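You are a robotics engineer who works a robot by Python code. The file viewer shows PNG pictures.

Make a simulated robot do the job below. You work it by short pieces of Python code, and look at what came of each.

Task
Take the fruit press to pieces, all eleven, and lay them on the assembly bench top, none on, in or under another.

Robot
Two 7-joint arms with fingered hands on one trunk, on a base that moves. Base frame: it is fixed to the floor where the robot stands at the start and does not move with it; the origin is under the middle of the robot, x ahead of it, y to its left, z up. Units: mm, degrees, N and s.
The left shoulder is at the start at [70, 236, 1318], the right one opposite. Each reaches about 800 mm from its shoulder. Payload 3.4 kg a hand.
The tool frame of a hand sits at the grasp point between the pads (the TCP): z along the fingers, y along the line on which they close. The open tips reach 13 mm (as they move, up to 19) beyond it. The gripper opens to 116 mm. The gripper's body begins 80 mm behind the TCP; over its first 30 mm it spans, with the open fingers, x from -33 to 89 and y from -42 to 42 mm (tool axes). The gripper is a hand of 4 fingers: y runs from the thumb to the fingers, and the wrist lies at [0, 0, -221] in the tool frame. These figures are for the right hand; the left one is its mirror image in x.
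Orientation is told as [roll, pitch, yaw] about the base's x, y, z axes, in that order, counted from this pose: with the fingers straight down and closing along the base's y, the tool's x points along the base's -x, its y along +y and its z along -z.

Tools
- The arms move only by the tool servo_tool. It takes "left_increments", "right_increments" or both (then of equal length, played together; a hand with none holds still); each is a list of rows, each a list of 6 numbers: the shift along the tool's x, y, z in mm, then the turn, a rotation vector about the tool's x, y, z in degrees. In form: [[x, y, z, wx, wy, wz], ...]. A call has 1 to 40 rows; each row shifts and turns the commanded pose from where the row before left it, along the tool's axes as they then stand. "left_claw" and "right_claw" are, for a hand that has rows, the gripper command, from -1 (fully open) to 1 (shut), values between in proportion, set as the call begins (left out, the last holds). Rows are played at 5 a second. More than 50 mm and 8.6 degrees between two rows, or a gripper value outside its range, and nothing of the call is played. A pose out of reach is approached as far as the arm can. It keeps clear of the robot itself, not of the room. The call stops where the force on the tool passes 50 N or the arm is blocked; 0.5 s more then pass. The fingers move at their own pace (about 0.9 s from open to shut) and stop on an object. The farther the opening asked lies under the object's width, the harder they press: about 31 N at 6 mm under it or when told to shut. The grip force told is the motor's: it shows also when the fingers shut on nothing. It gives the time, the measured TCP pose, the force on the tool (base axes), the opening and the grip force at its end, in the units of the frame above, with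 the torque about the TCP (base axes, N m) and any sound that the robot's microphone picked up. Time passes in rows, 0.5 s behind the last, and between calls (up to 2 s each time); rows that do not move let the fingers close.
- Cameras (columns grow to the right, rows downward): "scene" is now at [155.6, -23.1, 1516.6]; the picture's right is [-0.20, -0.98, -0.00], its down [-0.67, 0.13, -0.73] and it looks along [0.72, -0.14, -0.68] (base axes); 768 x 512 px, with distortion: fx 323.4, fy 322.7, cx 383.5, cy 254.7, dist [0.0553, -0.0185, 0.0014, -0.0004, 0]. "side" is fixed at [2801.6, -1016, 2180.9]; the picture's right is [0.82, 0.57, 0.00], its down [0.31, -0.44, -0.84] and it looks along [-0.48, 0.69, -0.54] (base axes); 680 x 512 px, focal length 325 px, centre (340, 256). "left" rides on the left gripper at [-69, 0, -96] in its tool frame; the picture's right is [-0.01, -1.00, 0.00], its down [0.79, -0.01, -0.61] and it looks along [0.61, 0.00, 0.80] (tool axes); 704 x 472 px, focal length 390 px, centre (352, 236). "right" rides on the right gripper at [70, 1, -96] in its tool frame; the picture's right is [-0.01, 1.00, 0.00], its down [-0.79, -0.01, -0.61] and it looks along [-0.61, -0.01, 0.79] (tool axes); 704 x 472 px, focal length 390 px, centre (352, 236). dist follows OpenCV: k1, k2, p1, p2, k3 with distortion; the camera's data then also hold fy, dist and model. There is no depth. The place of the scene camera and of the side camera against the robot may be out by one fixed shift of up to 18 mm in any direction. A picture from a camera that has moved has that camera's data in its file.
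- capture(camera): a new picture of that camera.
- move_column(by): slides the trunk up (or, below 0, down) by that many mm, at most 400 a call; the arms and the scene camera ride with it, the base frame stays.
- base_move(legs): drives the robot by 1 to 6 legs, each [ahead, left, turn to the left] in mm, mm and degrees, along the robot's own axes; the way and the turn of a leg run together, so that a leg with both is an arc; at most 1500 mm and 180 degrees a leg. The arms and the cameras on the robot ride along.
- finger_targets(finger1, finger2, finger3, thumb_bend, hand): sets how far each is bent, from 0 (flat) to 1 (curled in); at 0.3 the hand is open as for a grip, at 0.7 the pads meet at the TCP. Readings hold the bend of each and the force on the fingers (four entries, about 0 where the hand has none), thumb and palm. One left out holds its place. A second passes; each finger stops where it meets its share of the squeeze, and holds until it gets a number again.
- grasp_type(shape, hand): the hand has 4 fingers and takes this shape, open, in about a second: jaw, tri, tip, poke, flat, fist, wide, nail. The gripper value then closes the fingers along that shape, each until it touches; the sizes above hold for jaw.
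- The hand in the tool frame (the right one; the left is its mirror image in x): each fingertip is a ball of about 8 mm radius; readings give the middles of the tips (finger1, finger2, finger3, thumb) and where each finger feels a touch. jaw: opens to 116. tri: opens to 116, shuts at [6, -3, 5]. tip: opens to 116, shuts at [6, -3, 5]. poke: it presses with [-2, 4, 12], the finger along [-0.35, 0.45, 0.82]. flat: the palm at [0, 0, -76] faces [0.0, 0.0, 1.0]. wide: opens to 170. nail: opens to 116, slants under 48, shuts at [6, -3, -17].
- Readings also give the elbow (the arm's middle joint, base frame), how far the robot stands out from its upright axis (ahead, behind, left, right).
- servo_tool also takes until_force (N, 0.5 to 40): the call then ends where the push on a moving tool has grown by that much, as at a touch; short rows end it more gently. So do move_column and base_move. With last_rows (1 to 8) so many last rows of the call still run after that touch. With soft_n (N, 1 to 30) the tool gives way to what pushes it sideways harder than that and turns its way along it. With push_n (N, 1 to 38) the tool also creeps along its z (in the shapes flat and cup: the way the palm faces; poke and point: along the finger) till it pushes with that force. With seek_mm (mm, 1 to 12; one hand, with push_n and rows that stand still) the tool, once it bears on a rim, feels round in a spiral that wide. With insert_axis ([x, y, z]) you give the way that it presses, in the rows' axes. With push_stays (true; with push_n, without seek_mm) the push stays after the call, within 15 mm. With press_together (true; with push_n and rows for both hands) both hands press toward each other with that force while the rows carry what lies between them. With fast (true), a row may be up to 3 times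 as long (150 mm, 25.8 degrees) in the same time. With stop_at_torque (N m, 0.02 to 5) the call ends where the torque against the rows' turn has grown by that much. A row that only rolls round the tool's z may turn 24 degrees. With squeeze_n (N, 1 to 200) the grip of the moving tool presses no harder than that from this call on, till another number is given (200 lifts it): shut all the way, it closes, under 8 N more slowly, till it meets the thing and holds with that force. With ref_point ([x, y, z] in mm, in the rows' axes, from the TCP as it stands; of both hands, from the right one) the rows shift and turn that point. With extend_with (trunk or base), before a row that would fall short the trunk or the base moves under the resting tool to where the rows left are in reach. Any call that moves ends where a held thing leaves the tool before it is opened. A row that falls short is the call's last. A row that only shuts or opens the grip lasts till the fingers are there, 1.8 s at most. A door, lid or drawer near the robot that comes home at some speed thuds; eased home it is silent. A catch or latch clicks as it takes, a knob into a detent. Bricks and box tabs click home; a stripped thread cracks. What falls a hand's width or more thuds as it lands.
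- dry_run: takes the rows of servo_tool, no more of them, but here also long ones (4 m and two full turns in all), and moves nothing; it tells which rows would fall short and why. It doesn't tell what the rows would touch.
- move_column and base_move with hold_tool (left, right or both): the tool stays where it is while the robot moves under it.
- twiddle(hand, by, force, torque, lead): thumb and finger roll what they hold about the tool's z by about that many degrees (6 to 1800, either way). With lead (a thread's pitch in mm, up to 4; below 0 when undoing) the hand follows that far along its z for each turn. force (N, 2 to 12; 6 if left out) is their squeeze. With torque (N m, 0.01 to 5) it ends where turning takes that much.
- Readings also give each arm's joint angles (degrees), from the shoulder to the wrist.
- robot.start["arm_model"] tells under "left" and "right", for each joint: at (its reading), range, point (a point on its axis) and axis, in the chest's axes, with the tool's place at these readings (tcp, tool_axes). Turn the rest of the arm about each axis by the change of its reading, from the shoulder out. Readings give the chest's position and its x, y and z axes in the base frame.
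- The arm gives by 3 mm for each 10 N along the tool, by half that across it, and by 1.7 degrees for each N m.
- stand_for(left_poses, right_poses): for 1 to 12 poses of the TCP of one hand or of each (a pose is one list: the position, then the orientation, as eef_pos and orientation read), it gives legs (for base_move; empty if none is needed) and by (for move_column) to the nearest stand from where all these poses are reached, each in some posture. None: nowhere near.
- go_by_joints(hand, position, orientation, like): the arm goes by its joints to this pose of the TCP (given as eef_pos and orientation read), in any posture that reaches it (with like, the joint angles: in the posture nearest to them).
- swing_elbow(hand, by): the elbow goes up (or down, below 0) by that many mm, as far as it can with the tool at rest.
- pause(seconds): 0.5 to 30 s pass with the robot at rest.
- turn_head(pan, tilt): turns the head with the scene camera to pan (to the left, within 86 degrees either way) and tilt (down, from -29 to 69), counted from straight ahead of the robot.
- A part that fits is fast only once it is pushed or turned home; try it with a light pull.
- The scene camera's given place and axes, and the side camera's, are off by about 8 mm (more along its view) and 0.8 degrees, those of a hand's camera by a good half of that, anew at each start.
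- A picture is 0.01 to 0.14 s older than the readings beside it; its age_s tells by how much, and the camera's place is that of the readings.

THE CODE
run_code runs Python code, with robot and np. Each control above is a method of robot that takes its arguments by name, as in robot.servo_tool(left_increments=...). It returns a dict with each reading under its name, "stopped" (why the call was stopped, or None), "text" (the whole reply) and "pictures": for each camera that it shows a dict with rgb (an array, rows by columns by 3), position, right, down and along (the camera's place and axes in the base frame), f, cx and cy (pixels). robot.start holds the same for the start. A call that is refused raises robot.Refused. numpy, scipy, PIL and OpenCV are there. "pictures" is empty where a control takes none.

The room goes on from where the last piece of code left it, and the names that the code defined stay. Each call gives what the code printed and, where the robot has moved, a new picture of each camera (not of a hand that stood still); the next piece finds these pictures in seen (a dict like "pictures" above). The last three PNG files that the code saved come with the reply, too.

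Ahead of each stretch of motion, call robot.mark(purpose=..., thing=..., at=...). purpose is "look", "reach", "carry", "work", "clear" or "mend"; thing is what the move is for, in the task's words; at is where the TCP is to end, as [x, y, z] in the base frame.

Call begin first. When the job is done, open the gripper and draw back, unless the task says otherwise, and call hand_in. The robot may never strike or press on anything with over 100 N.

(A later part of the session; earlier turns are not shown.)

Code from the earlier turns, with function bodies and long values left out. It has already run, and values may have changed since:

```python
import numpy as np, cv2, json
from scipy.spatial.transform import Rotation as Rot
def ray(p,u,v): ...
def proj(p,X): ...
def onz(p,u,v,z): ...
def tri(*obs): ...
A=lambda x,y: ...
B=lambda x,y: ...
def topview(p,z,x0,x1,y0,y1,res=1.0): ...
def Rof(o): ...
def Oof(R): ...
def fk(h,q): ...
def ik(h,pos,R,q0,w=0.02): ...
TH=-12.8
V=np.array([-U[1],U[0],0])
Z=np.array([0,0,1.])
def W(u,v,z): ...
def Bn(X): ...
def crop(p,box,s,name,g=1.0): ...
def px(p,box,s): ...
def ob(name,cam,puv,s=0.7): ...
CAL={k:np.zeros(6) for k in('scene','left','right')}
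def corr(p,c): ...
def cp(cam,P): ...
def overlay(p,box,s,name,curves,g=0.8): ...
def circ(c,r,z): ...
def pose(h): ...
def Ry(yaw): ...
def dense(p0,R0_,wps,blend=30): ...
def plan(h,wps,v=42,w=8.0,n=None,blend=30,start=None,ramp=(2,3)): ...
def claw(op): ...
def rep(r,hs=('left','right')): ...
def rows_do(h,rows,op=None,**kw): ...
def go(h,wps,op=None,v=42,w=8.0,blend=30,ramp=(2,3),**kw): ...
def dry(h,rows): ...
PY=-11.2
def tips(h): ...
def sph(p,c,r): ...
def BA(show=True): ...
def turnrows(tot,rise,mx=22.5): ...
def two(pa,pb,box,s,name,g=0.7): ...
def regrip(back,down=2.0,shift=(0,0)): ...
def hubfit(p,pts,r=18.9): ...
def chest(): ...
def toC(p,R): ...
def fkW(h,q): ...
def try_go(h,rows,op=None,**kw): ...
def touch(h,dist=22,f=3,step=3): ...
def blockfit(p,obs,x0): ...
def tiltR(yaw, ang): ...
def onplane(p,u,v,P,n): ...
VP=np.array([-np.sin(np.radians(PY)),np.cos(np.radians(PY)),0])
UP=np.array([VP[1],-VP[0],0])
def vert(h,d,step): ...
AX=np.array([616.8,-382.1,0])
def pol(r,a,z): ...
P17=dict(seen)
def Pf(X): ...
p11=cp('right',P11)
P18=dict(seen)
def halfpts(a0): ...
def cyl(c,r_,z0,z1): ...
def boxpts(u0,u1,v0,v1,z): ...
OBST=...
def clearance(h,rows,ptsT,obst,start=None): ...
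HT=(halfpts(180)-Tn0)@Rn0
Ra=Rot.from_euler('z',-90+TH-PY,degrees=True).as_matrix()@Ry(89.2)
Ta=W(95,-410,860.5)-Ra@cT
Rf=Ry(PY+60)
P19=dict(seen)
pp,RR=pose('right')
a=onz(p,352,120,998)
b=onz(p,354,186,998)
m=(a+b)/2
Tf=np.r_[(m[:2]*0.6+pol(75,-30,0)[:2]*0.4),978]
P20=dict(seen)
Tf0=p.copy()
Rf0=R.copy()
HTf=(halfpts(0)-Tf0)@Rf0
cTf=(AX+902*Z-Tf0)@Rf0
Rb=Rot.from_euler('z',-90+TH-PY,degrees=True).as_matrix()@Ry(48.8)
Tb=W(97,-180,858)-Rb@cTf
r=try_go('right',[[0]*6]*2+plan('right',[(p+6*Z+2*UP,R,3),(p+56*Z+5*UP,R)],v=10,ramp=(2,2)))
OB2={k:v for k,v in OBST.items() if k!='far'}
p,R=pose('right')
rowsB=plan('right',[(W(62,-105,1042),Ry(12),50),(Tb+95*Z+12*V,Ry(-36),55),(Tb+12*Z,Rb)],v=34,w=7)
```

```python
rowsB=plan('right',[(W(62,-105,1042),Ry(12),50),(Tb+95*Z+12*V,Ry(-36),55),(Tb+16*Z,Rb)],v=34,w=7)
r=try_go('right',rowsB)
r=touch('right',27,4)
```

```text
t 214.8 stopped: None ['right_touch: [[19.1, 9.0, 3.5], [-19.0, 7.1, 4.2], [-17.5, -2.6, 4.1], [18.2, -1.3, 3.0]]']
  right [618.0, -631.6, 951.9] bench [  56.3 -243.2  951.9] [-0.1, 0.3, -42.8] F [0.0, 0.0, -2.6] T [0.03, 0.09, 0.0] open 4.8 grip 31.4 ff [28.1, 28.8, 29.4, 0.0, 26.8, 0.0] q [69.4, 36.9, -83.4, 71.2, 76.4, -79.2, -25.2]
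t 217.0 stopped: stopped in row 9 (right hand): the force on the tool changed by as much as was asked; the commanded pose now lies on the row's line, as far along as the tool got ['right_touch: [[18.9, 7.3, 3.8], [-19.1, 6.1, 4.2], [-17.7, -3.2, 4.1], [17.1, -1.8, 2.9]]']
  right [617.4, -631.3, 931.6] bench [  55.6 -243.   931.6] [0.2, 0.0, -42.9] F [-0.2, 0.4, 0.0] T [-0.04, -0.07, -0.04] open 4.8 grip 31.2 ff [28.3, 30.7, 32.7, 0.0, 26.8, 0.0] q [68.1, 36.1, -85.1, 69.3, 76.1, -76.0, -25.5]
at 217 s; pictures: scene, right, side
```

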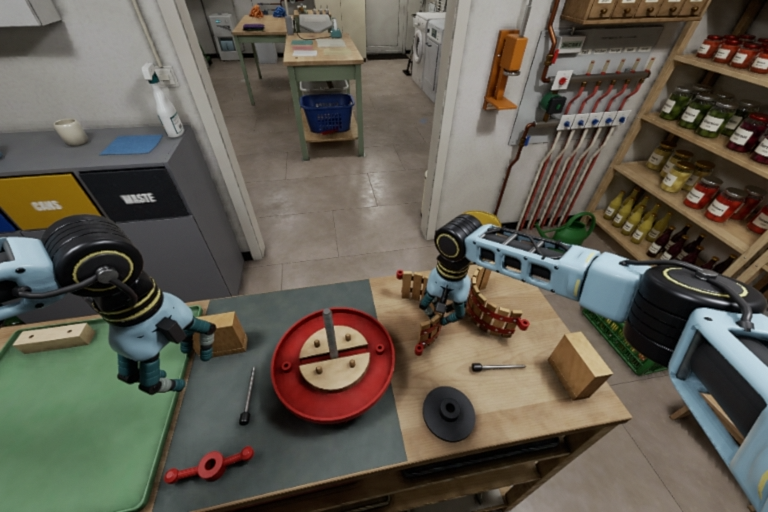

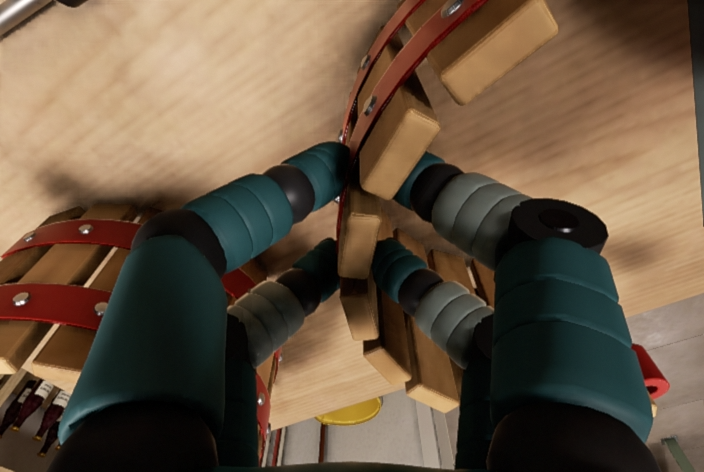

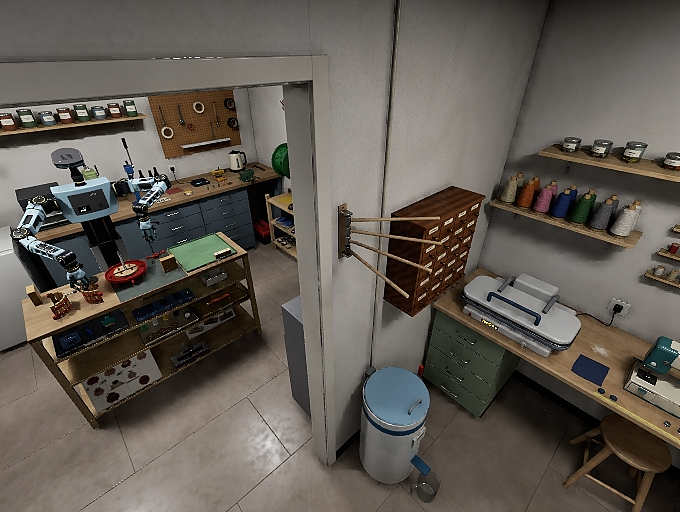

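```python
P21=dict(seen)
crop(P20['right'],(540,10,680,220),6,'a.png',0.6)
crop(P18['right'],(30,20,130,120),9,'b.png',0.6)
acc=np.mean([robot.capture(camera='scene')['pictures']['scene']['rgb'].astype(float) for _ in range(6)],0)
q=dict(P21['scene']);q['rgb']=acc
crop(q,(265,300,405,430),7,'c.png',0.6)
```

```text
at 217 s; pictures: a.png, b.png, c.png
```

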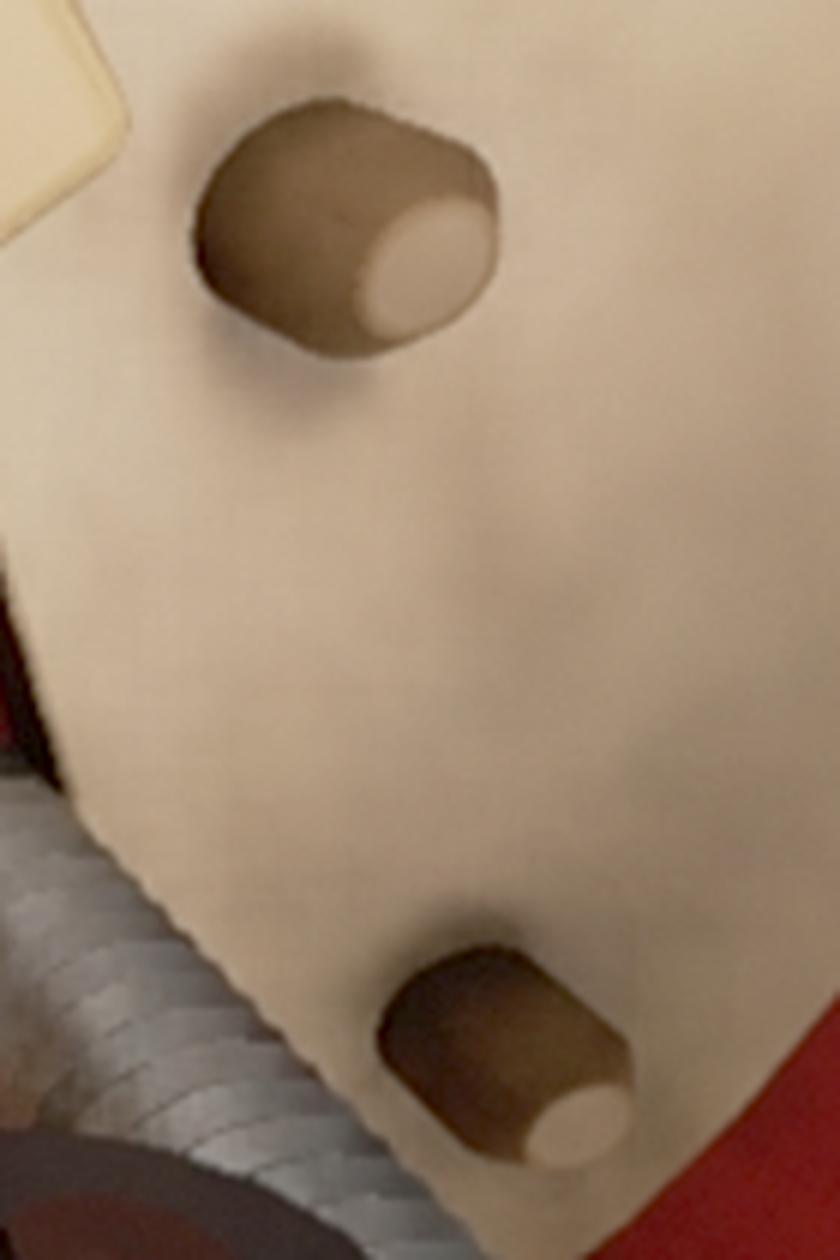

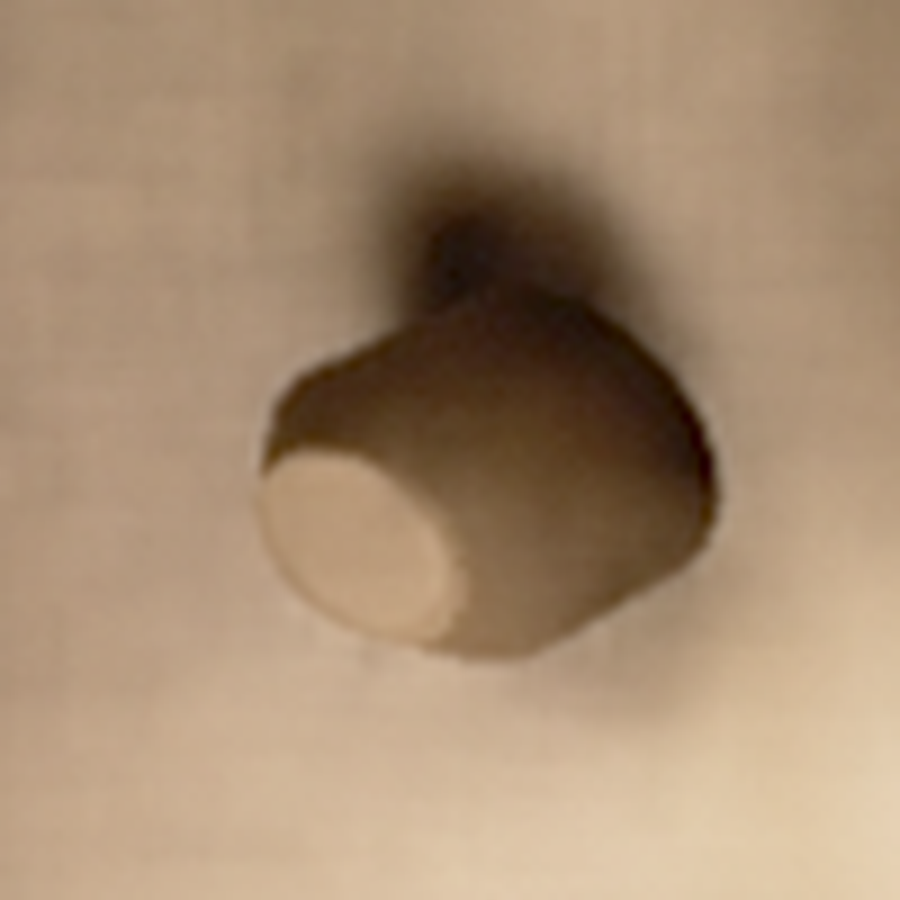

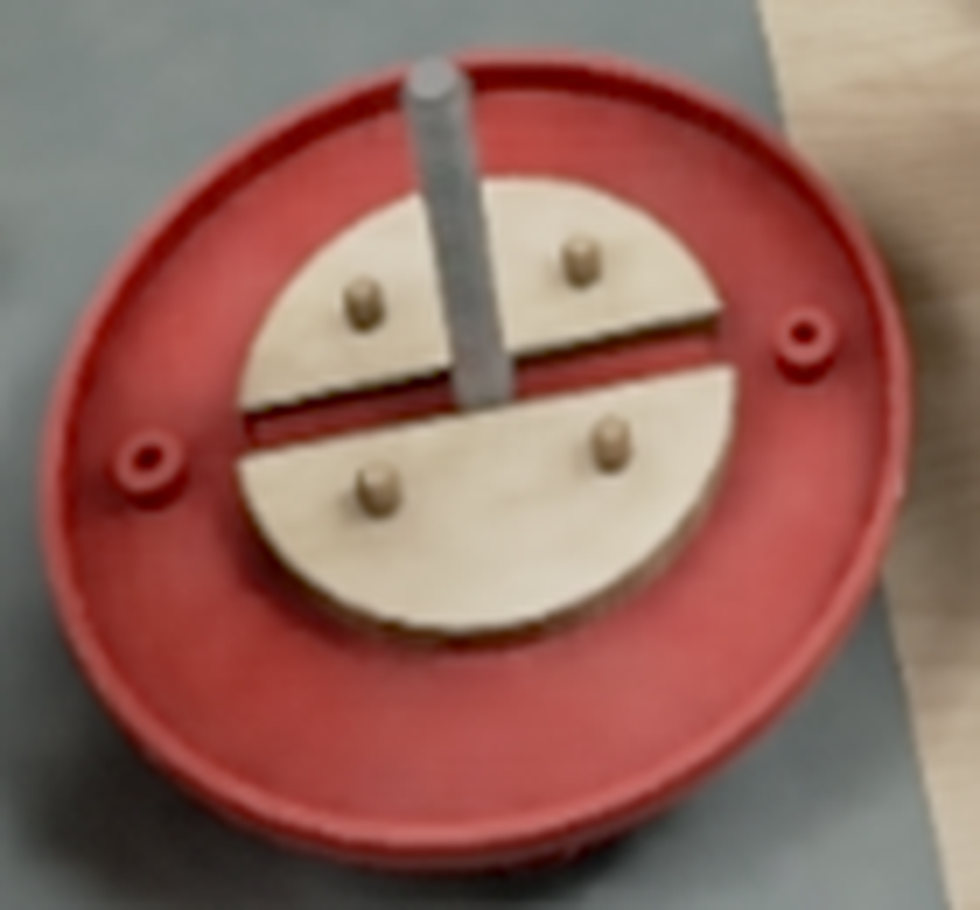

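```python
s21=cp('scene',P21);S21=px(s21,(265,300),7);p20=cp('right',P20);p18=cp('right',P18);p19=cp('right',P19);p17=cp('right',P17)
A20=px(p20,(540,10),6)
D={}
D['nearR']=tri(A20(428,268),(p17,267.5,60),(p11,250+857/6-.5,423/6-.5),S21(612,428),(p18,243,104))
D['nearL']=tri(A20(580,1125),S21(378,473),(p19,571,128))
D['farR']=tri(px(p18,(30,20),9)(360,545),(p17,136,41.5),(p11,250+333/6-.5,450/6-.5),S21(580,247),(p19,419,87))
for k,(x,e) in D.items(): print(k,Pf(x),e)
print('farL',Pf(onz(*S21(363,288),D['farR'][0][2])))
c=D['nearR'][0];zt=c[2];c=onz(*A20(428,268),zt)
overlay(p20,(540,10,680,110),8,'a.png',[circ(c,3.7,zt),circ(c,5.7,zt-4),circ(c,5.7,zt-14)],0.6)
zb=zt-14
cv=[circ(AX,69,zb),circ(AX,69,zb-12),circ(AX,121,917),circ(AX,116,904)]
overlay(corr(q,CAL['scene']),(265,300,405,430),7,'b.png',cv,0.6)
```

```text
nearR [-28.8 -34.2 938.8] [1.3, 0.8, 1.2, 1.6, 1.5]
nearL [-29.4  29.8 938. ] [1.1, 0.8, 1.5]
farR [ 32.3 -31.5 936.5] [1.0, 0.8, 0.5, 2.5, 1.2]
farL [ 28.9  30.3 936.5]
at 217 s; pictures: a.png, b.png
```

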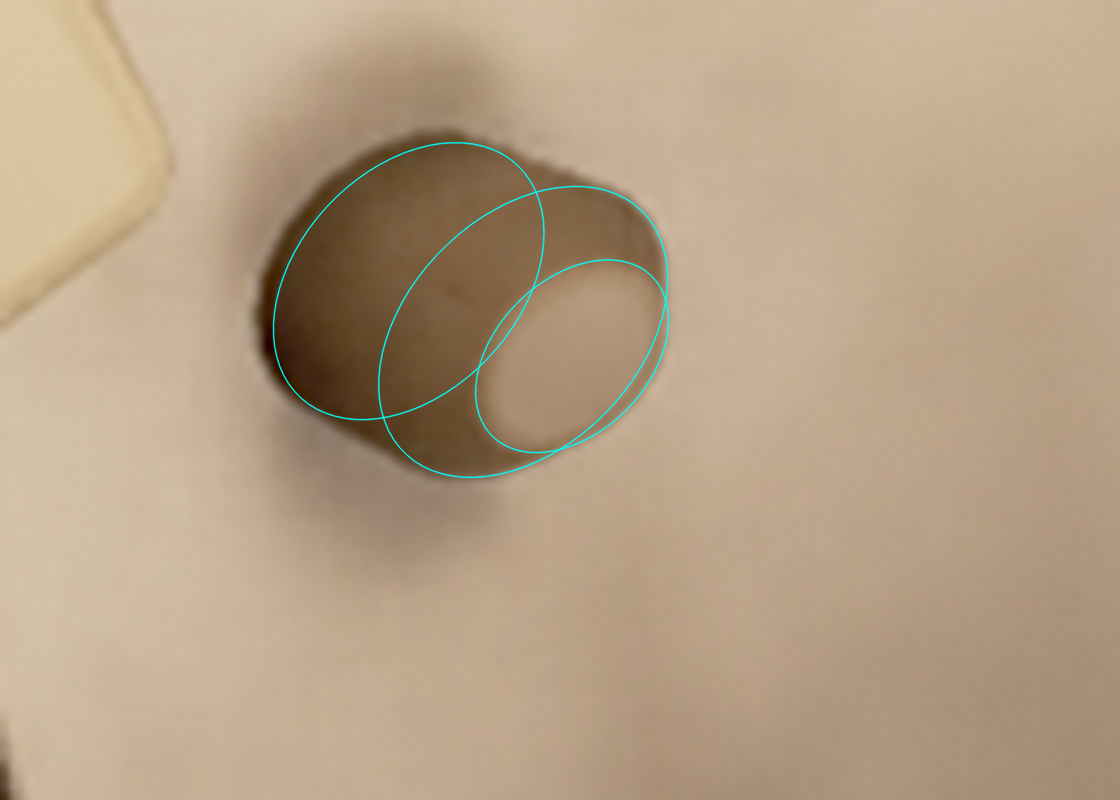

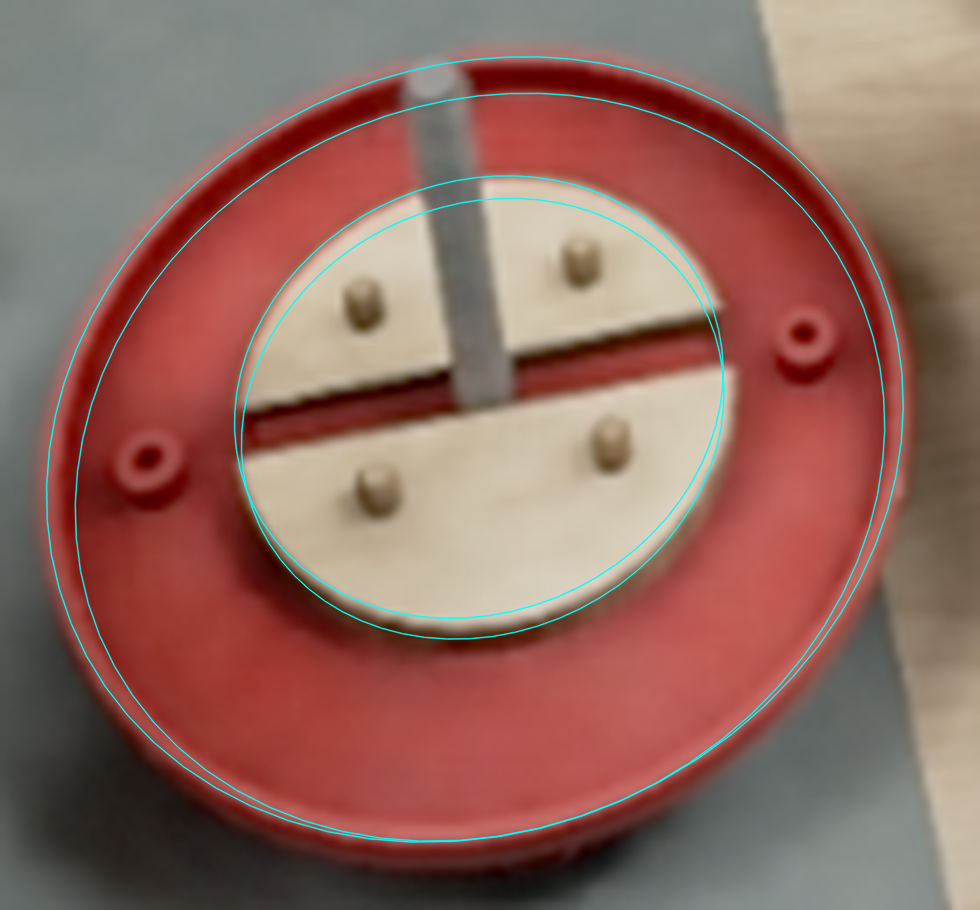

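```python
robot.mark(purpose='clear',thing='far basket half',at=(Tb+55*Z).round().tolist())
p,R=pose('right')
r=rows_do('right',[[0]*6]*2+plan('right',[(p+54*Z,R)],v=26,ramp=(2,0)),op=34)
DN=np.r_[D['nearR'][0][:2],0];Rd=Ry(PY)
Td=DN+936.5*Z-Rd@np.array([-19,0,0]);print(Pf(Td))
robot.mark(purpose='reach',thing='near half board',at=Td.round().tolist())
r=try_go('right',plan('right',[(W(-45,-170,1010),Ry(-22),60),(Td+42*Z,Rd)],ramp=(1,3),v=36))
```

```text
t 219.4 stopped: None []
  right [618.0, -634.7, 986.4] bench [  57.  -246.2  986.4] [0.1, 0.1, -42.8] F [0.0, 0.3, 0.1] T [-0.02, 0.01, 0.02] open 35.7 grip 0.0 ff [0.0, 0.0, 0.0, 0.1, 0.0, 0.0] q [72.2, 38.8, -82.5, 74.4, 77.7, -82.6, -24.4]
[-47.8 -34.2 936.5]
t 222.5 stopped: None []
  right [563.0, -403.0, 979.4] bench [-48.  -32.4 979.4] [-0.1, 0.1, -11.1] F [-0.3, 0.4, -0.3] T [0.01, -0.01, -0.01] open 35.7 grip 0.1 ff [0.0, 0.0, 0.1, 0.1, 0.0, 0.1] q [70.6, 18.7, -87.5, 89.3, 71.7, -86.2, -20.7]
at 223 s; pictures: scene, right, side
```

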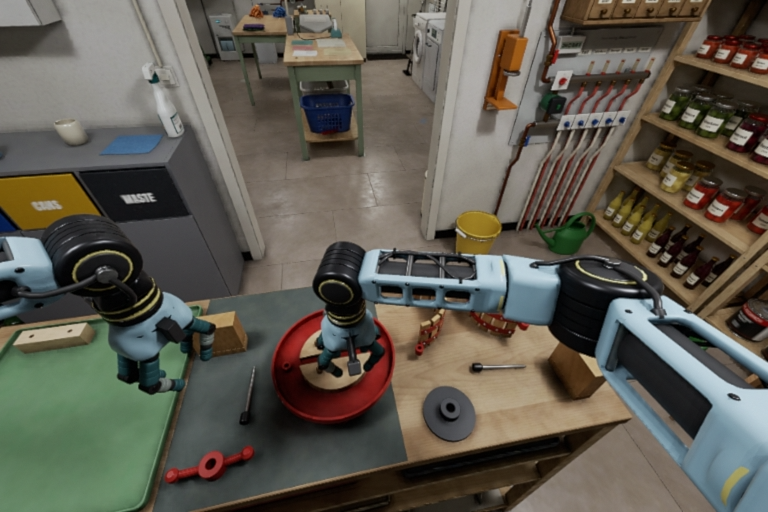

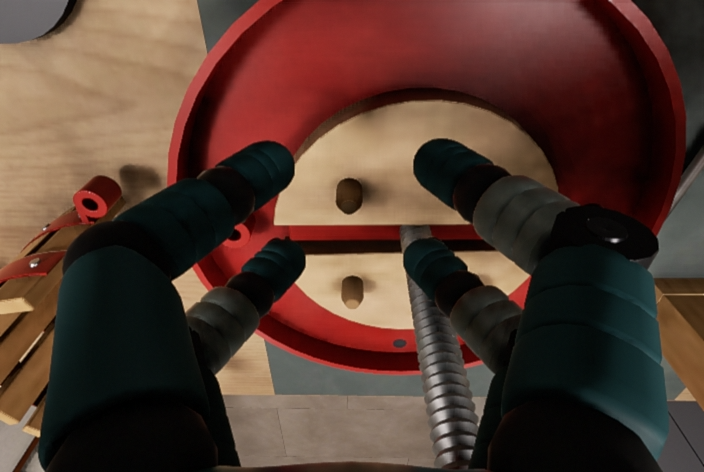

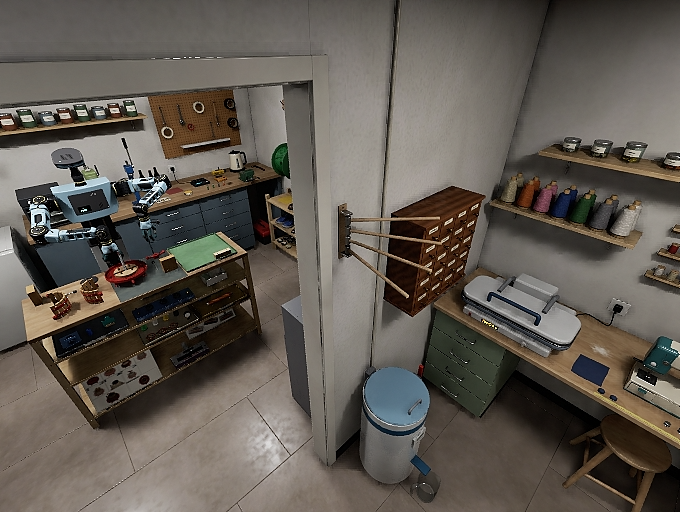

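```python
P22=dict(seen);p=cp('right',P22);pp,RR=pose('right')
crop(P22['right'],(310,160,390,320),6,'a.png',0.6)
d=onz(p,349,207,938.5);print(Pf(d),RR.T@(d-pp),Pf(onz(p,352.5,304,938.5)))
DN=np.r_[(0.7*d[:2]+0.3*DN[:2]),0];Td=DN+931*Z-Rd@np.array([-19,0,0])
r=try_go('right',plan('right',[(Td+30*Z,Rd,5),(Td,Rd)],v=5,ramp=(1,1)),op=28,until_force=2.5)
print(r['right_fingertips'])
```

```text
[-28.6 -32.5 938.5] [-20.2  -1.5  40.9] [ 31.4 -31.6 938.5]
t 225.4 stopped: stopped in row 11 (right hand): the force on the tool changed by as much as was asked; the commanded pose now lies on the row's line, as far along as the tool got []
  right [563.5, -405.4, 936.4] bench [-47.  -34.7 936.4] [-0.1, 0.0, -11.1] F [0.3, -0.8, 0.2] T [0.0, 0.0, 0.01] open 28.5 grip 0.1 ff [0.1, 0.0, 0.0, 0.0, 0.1, 0.1] q [66.8, 17.9, -89.5, 85.6, 68.3, -81.9, -22.4]
[[19.6, 22.1, 3.4], [-18.7, 22.2, 4.1], [-19.0, -22.1, 5.8], [18.2, -22.0, 5.1]]
at 225 s; pictures: scene, right, side, a.png
```

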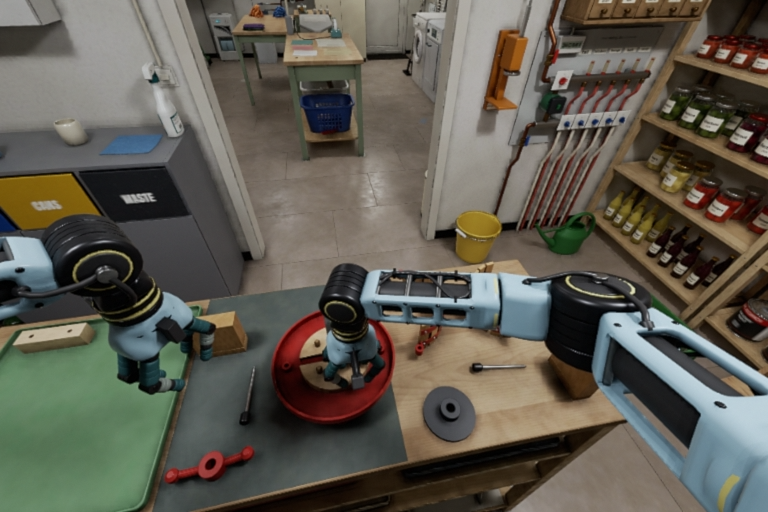

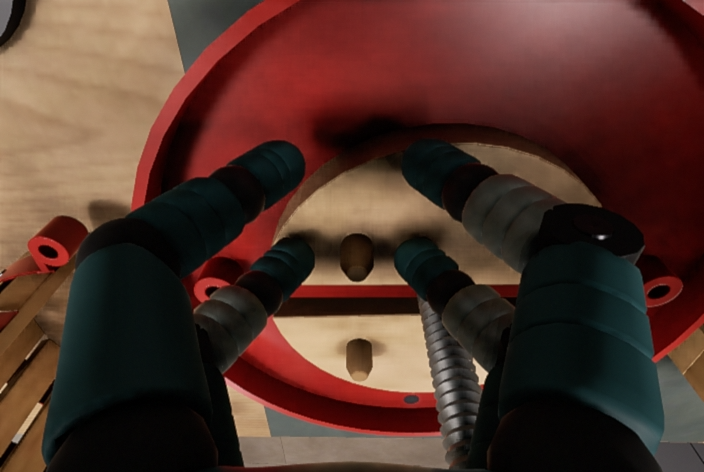

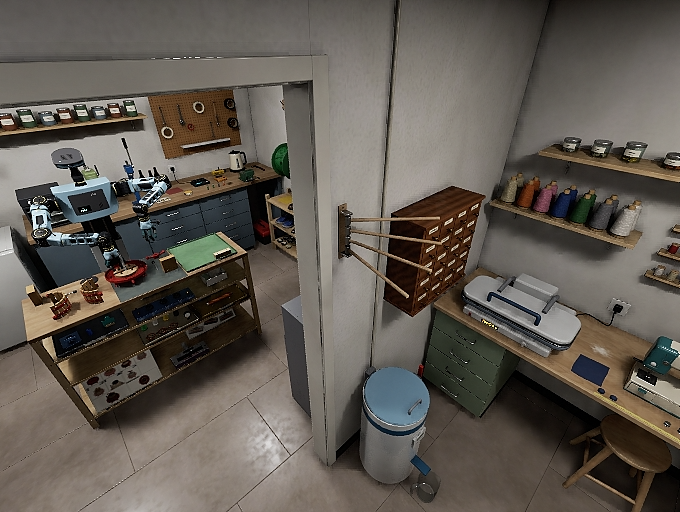

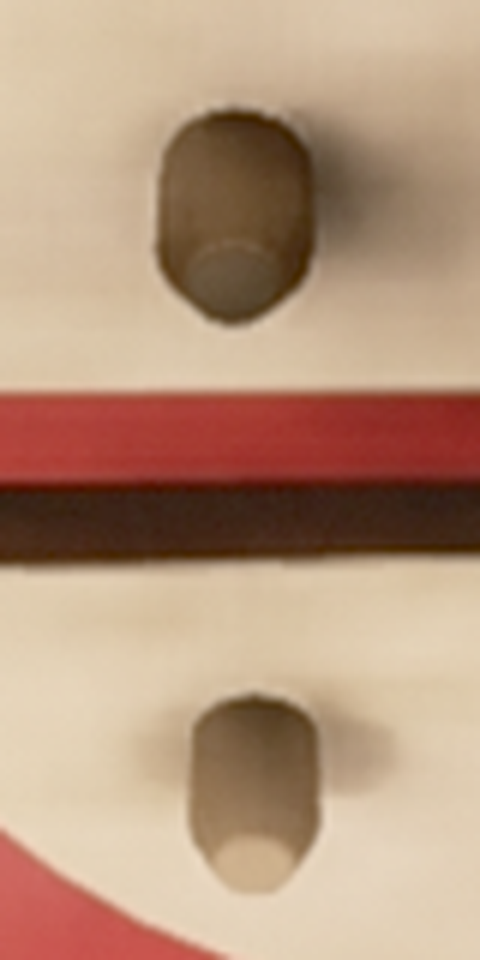

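```python
P23=dict(seen);p=cp('right',P23);pp,RR=pose('right')
d=onz(p,357,274,938.3);e=RR.T@(d-pp);print(e)
dx=float(np.clip(e[0]+19,-2,2))*0.7
r=rows_do('right',[[dx,0,0.6,0,0,0]]+[[0]*6]*8,op=0,squeeze_n=22)
print(r['right_fingertips'])
```

```text
[-21.2  -0.5  -1.9]
t 227.2 stopped: None ['right_touch: [-, [-18.7, 8.6, 4.4], [-18.6, -4.6, 3.9], -]']
  right [563.6, -405.5, 936.5] bench [-46.9 -34.7 936.5] [-0.1, 0.0, -11.1] F [-0.1, 0.0, 1.0] T [0.02, -0.04, 0.01] open 2.4 grip 21.7 ff [0.0, 19.4, 19.3, 0.1, 0.1, 0.0] q [66.7, 17.8, -89.5, 85.2, 68.3, -81.8, -22.6]
[[19.2, 5.7, 2.9], [-19.0, 11.1, 4.7], [-19.2, -9.1, 3.9], [18.0, -3.8, 2.8]]
at 227 s; pictures: scene, right, side
```

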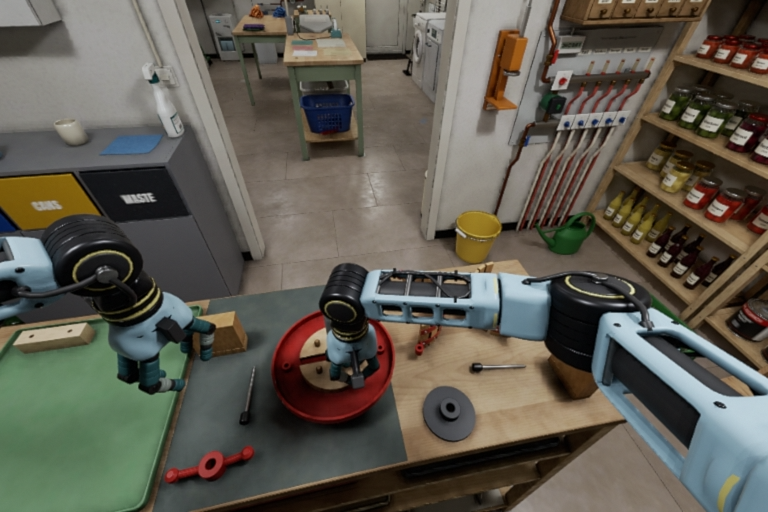

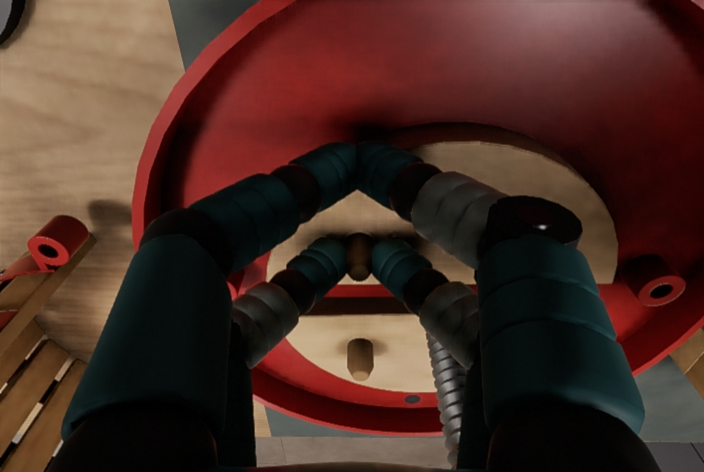

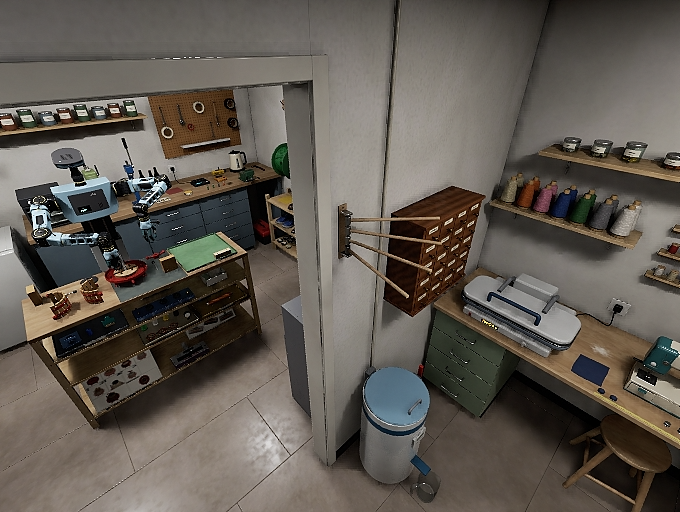

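```python
s=cp('scene',seen)
print('pin',Bn(onz(s,476,367,869)),Bn(onz(s,525,366,864)),'plate',Bn(onz(s,449,413,868)),'edge',Bn(onz(s,520,442,860.5)))
s=cp('scene',P21);print('block',[Bn(onz(s,u,v,955)) for u,v in((563,334),(580,331),(612,372),(595,376))])
robot.mark(purpose='carry',thing='near half board',at=W(-135,-378,886).round().tolist())
p,R=pose('right')
r=try_go('right',plan('right',[(p+10*Z-1*UP,R,5),(p+34*Z-12*UP,R)],v=7,ramp=(2,2)))
print(r['right_fingertips'])
```

```text
pin [ -50.6 -293.8  869. ] [ -63.1 -400.5  864. ] plate [-129.7 -206.5  868. ] edge [-195.9 -319.1  860.5]
block [array([ -51.9, -458.5,  955. ]), array([ -50.9, -496.1,  955. ]), array([-138.9, -498.4,  955. ]), array([-140.9, -463.2,  955. ])]
t 229.0 stopped: None ['right_touch: [-, [-18.4, 8.1, 4.5], [-18.8, -4.7, 4.2], -]']
  right [551.3, -404.3, 968.3] bench [-59.1 -36.3 968.3] [-0.2, 0.0, -11.2] F [0.7, -1.2, -0.4] T [-0.01, -0.01, 0.02] open 2.3 grip 22.3 ff [0.0, 19.7, 20.4, 0.0, 0.1, 0.0] q [68.7, 19.9, -87.7, 91.5, 69.8, -85.7, -19.5]
[[19.2, 5.7, 2.9], [-19.0, 11.1, 4.7], [-19.2, -9.1, 3.9], [18.0, -3.8, 2.8]]
at 229 s; pictures: scene, right, side
```

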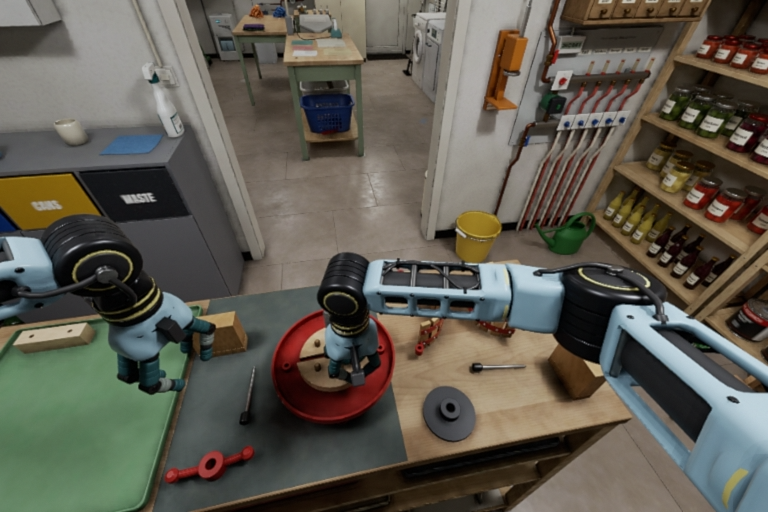

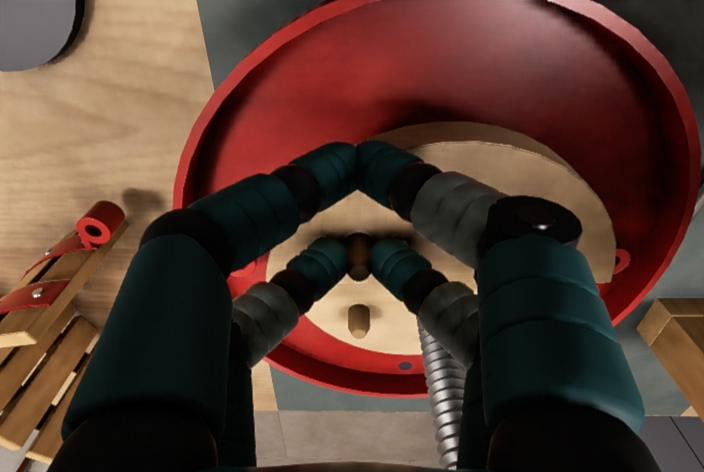

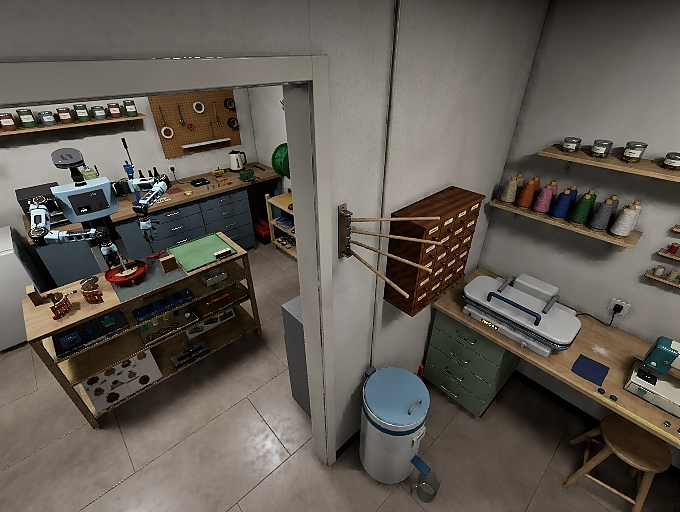

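```python
Rw=Ry(TH);Tw=W(-136,-378,887)
r=try_go('right',plan('right',[(W(-110,-140,980),Rw,60),(Tw+85*Z+6*V,Rw,55),(Tw+16*Z,Rw)],v=32))
r=touch('right',27,2.5)
```

```text
t 233.1 stopped: None ['right_touch: [-, [-20.0, 9.1, 3.6], [-20.7, -3.6, 3.7], -]']
  right [402.0, -721.7, 901.3] bench [-134.4 -378.9  901.3] [0.1, 0.3, -12.8] F [0.6, -0.6, 0.0] T [-0.07, -0.01, 0.01] open 2.3 grip 21.9 ff [0.0, 19.2, 19.2, 0.1, 0.0, 0.1] q [55.2, 79.5, -89.1, 111.1, 70.7, -61.8, -53.4]
t 234.8 stopped: stopped in row 6 (right hand): the force on the tool changed by as much as was asked; the commanded pose now lies on the row's line, as far along as the tool got ['right_touch: [-, [-20.2, 6.9, 4.1], [-20.0, -3.8, 3.8], -]']
  right [401.9, -719.6, 890.9] bench [-135.  -376.9  890.9] [0.2, 0.2, -12.8] F [-0.3, -0.3, -0.3] T [0.05, 0.0, 0.01] open 2.3 grip 21.8 ff [0.0, 20.0, 19.9, 0.1, 0.0, 0.0] q [54.3, 78.4, -89.4, 109.9, 70.0, -60.7, -53.2]
at 235 s; pictures: scene, right, side
```

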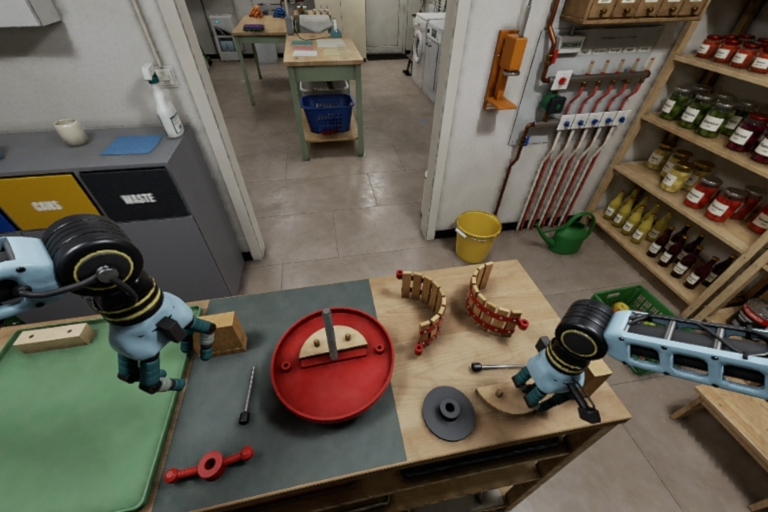

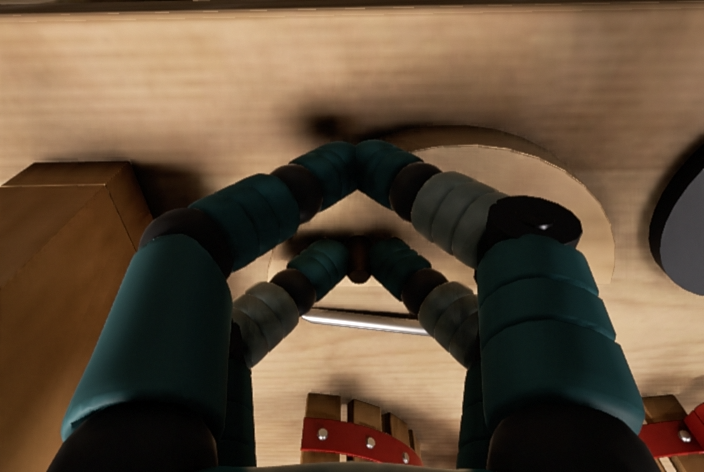

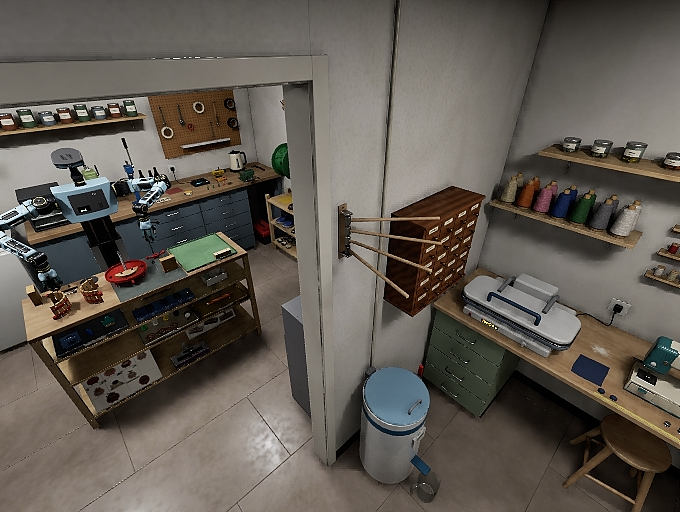

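```python
P24=dict(seen)
robot.mark(purpose='clear',thing='near half board',at=W(-150,-365,1080).round().tolist())
p,R=pose('right')
r=try_go('right',[[0,0,0,0,0,0],[0,0,-1,0,0,0]]+plan('right',[(p+45*Z+2*V,R,20),(W(-150,-365,1080),R)],v=36),op=24)
s=cp('scene',P24)
DF=pol(0,0,0)+29.5*UP+31.5*VP;Re=Ry(PY);Te=DF+936.5*Z-Re@np.array([19,0,0]);print(Pf(Te))
robot.mark(purpose='reach',thing='far half board',at=Te.round().tolist())
r=try_go('left',plan('left',[(W(42,110,1020),Ry(2),45),(Te+42*Z+2*VP,Re)],v=36),op=34)
```

```text
t 238.0 stopped: None []
  right [389.0, -704.0, 1079.2] bench [-151.  -364.5 1079.2] [0.1, 0.3, -12.8] F [0.3, -0.7, 0.1] T [0.0, -0.03, -0.03] open 23.3 grip 0.0 ff [0.1, 0.0, 0.1, 0.0, 0.1, 0.0] q [67.7, 92.8, -71.8, 129.7, 88.4, -86.2, -52.8]
[ 48.5  31.5 936.5]
t 240.9 stopped: None []
  left [672.0, -362.0, 980.2] bench [ 49.2  31.7 980.2] [0.0, -0.1, -11.3] F [0.3, 0.5, -0.4] T [0.03, -0.02, 0.04] open 34.1 grip 0.0 ff [0.1, 0.0, 0.0, 0.1, 0.1, 0.0] q [85.4, 9.7, -106.1, 61.3, -85.9, 72.7, -37.1]
at 241 s; pictures: scene, right, left, side
```

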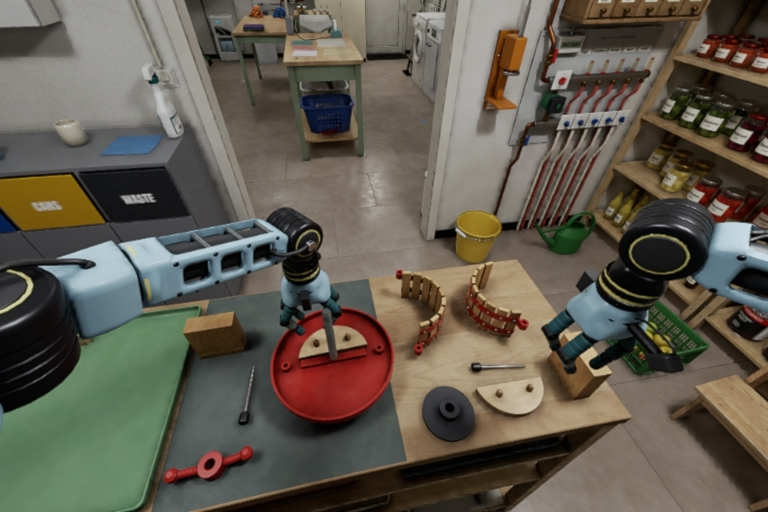

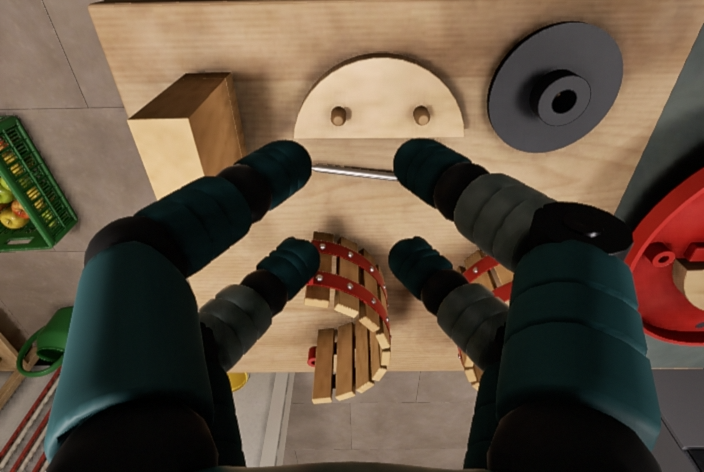

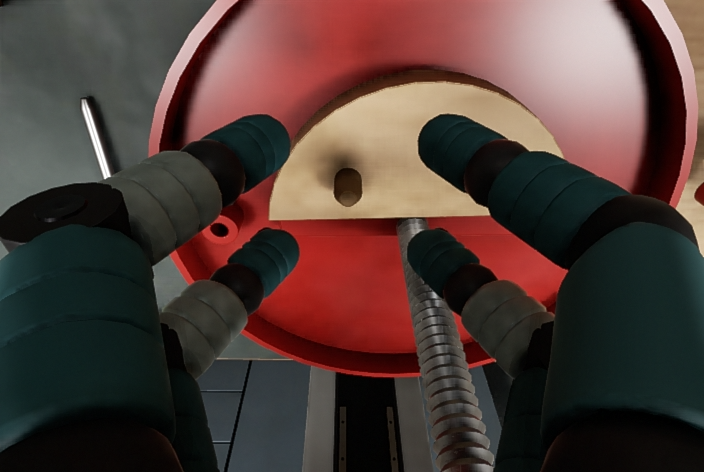

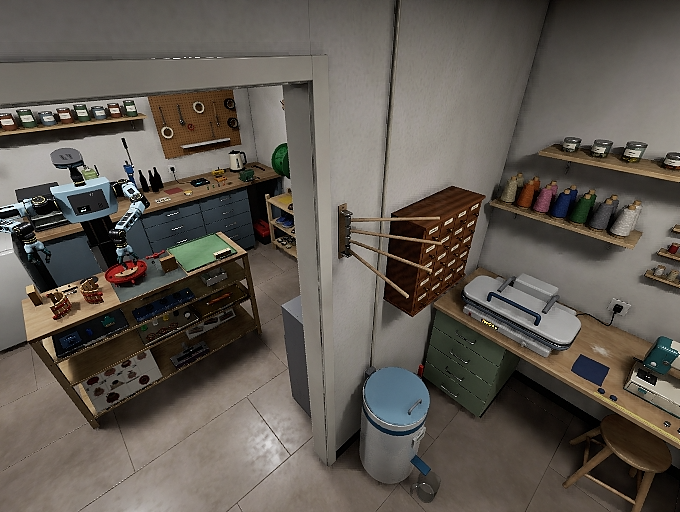

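```python
P25=dict(seen);p=cp('left',P25);pp,RR=pose('left')
d=onz(p,347.5,199,938.5);print(Pf(d),RR.T@(d-pp))
DF=np.r_[(0.75*d[:2]+0.25*DF[:2]),0];Te=DF+931*Z-Re@np.array([19,0,0])
r=try_go('left',plan('left',[(Te+30*Z,Re,5),(Te,Re)],v=5,ramp=(1,1)),op=28,until_force=2.5)
print(r['left_fingertips'])
```

```text
[ 29.8  30.5 938.5] [20.5  0.1 41.7]
t 243.7 stopped: stopped in row 11 (left hand): the force on the tool changed by as much as was asked; the commanded pose now lies on the row's line, as far along as the tool got ['left_touch: [-, -, -, [-16.3, -24.9, 14.5]]']
  left [670.1, -358.5, 936.9] bench [ 46.6  34.7 936.9] [-0.1, -0.1, -11.3] F [-0.7, 0.3, 0.2] T [-0.01, -0.01, -0.01] open 27.9 grip 0.1 ff [0.1, 0.0, 0.0, 0.1, 0.5, 0.0] q [80.8, 8.5, -107.7, 58.0, -87.8, 68.8, -38.1]
[[-19.6, 21.9, 5.2], [18.7, 21.9, 5.3], [19.0, -21.9, 4.6], [-17.8, -22.3, 5.5]]
at 244 s; pictures: scene, left, side
```

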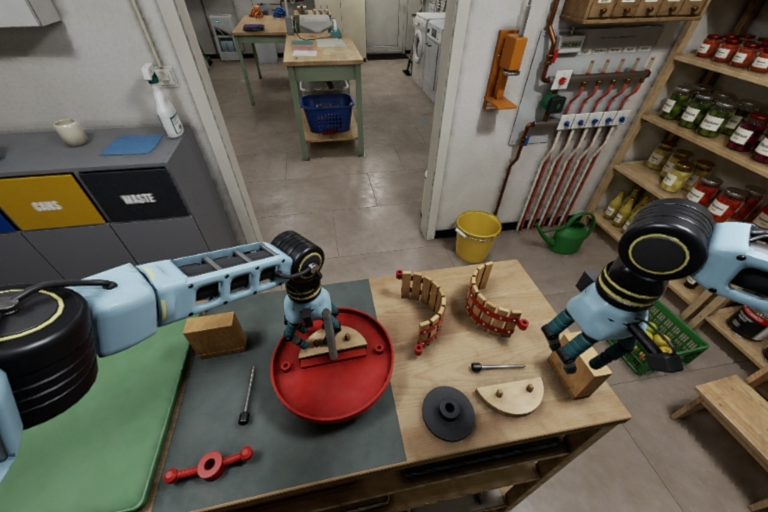

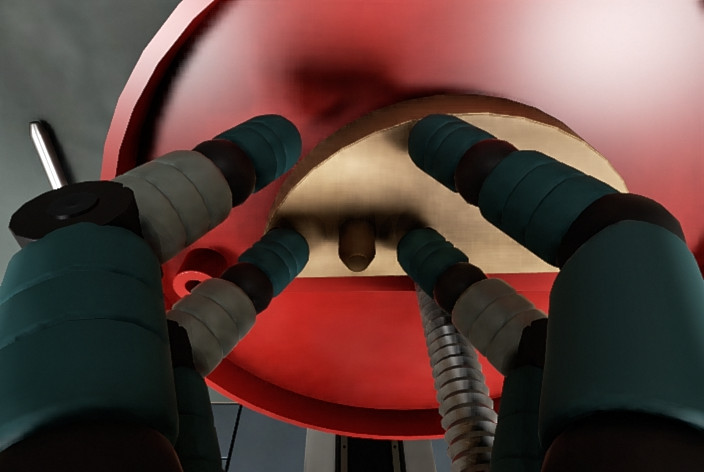

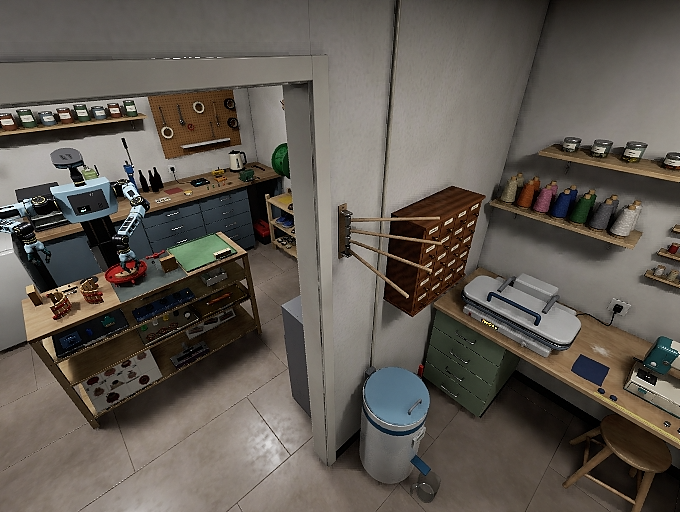

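```python
P26=dict(seen);p=cp('left',P26);pp,RR=pose('left')
d=onz(p,357,264,938.5);e=RR.T@(d-pp);print(e)
dx=float(np.clip(e[0]-19,-2,2))*0.7
r=rows_do('left',[[dx,0,0.3,0,0,0]]+[[0]*6]*8,op=0,squeeze_n=22)
print(r['left_fingertips'])
ff=r['left_finger forces']
Rv=Ry(TH+90);Tv=W(-52,262,891)
if ff[1]>10 and ff[2]>10:
    robot.mark(purpose='carry',thing='far half board',at=Tv.round().tolist())
    p,R=pose('left')
    r=try_go('left',plan('left',[(p+10*Z+1*UP,R,5),(p+36*Z+10*UP+5*VP,R)],v=7,ramp=(2,2)))
```

```text
[19.9 -1.6 -1.6]
t 246.0 stopped: None ['left_touch: [-, [17.4, 4.1, 3.9], [17.8, -6.8, 3.7], -]']
  left [668.6, -357.2, 936.5] bench [ 44.8  35.6 936.5] [0.0, -0.1, -11.3] F [-0.1, -1.2, 0.1] T [-0.01, -0.01, 0.0] open 1.8 grip 21.9 ff [0.0, 20.2, 19.6, 0.0, 0.0, 0.0] q [80.8, 8.5, -107.7, 58.1, -87.9, 68.8, -38.0]
[[-18.6, 6.0, 3.6], [19.0, 9.2, 4.4], [19.4, -11.2, 4.3], [-18.4, -4.0, 2.9]]
t 248.1 stopped: None ['left_touch: [-, [18.1, 3.8, 4.9], [18.4, -7.7, 4.4], -]']
  left [680.6, -356.1, 972.5] bench [ 56.3  39.3 972.5] [0.0, -0.1, -11.3] F [-0.7, 0.5, 0.1] T [0.0, 0.0, 0.01] open 1.8 grip 22.0 ff [0.1, 20.0, 19.5, 0.1, 0.1, 0.1] q [84.3, 9.9, -106.0, 59.3, -86.3, 72.4, -39.0]
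at 248 s; pictures: scene, left, side
```

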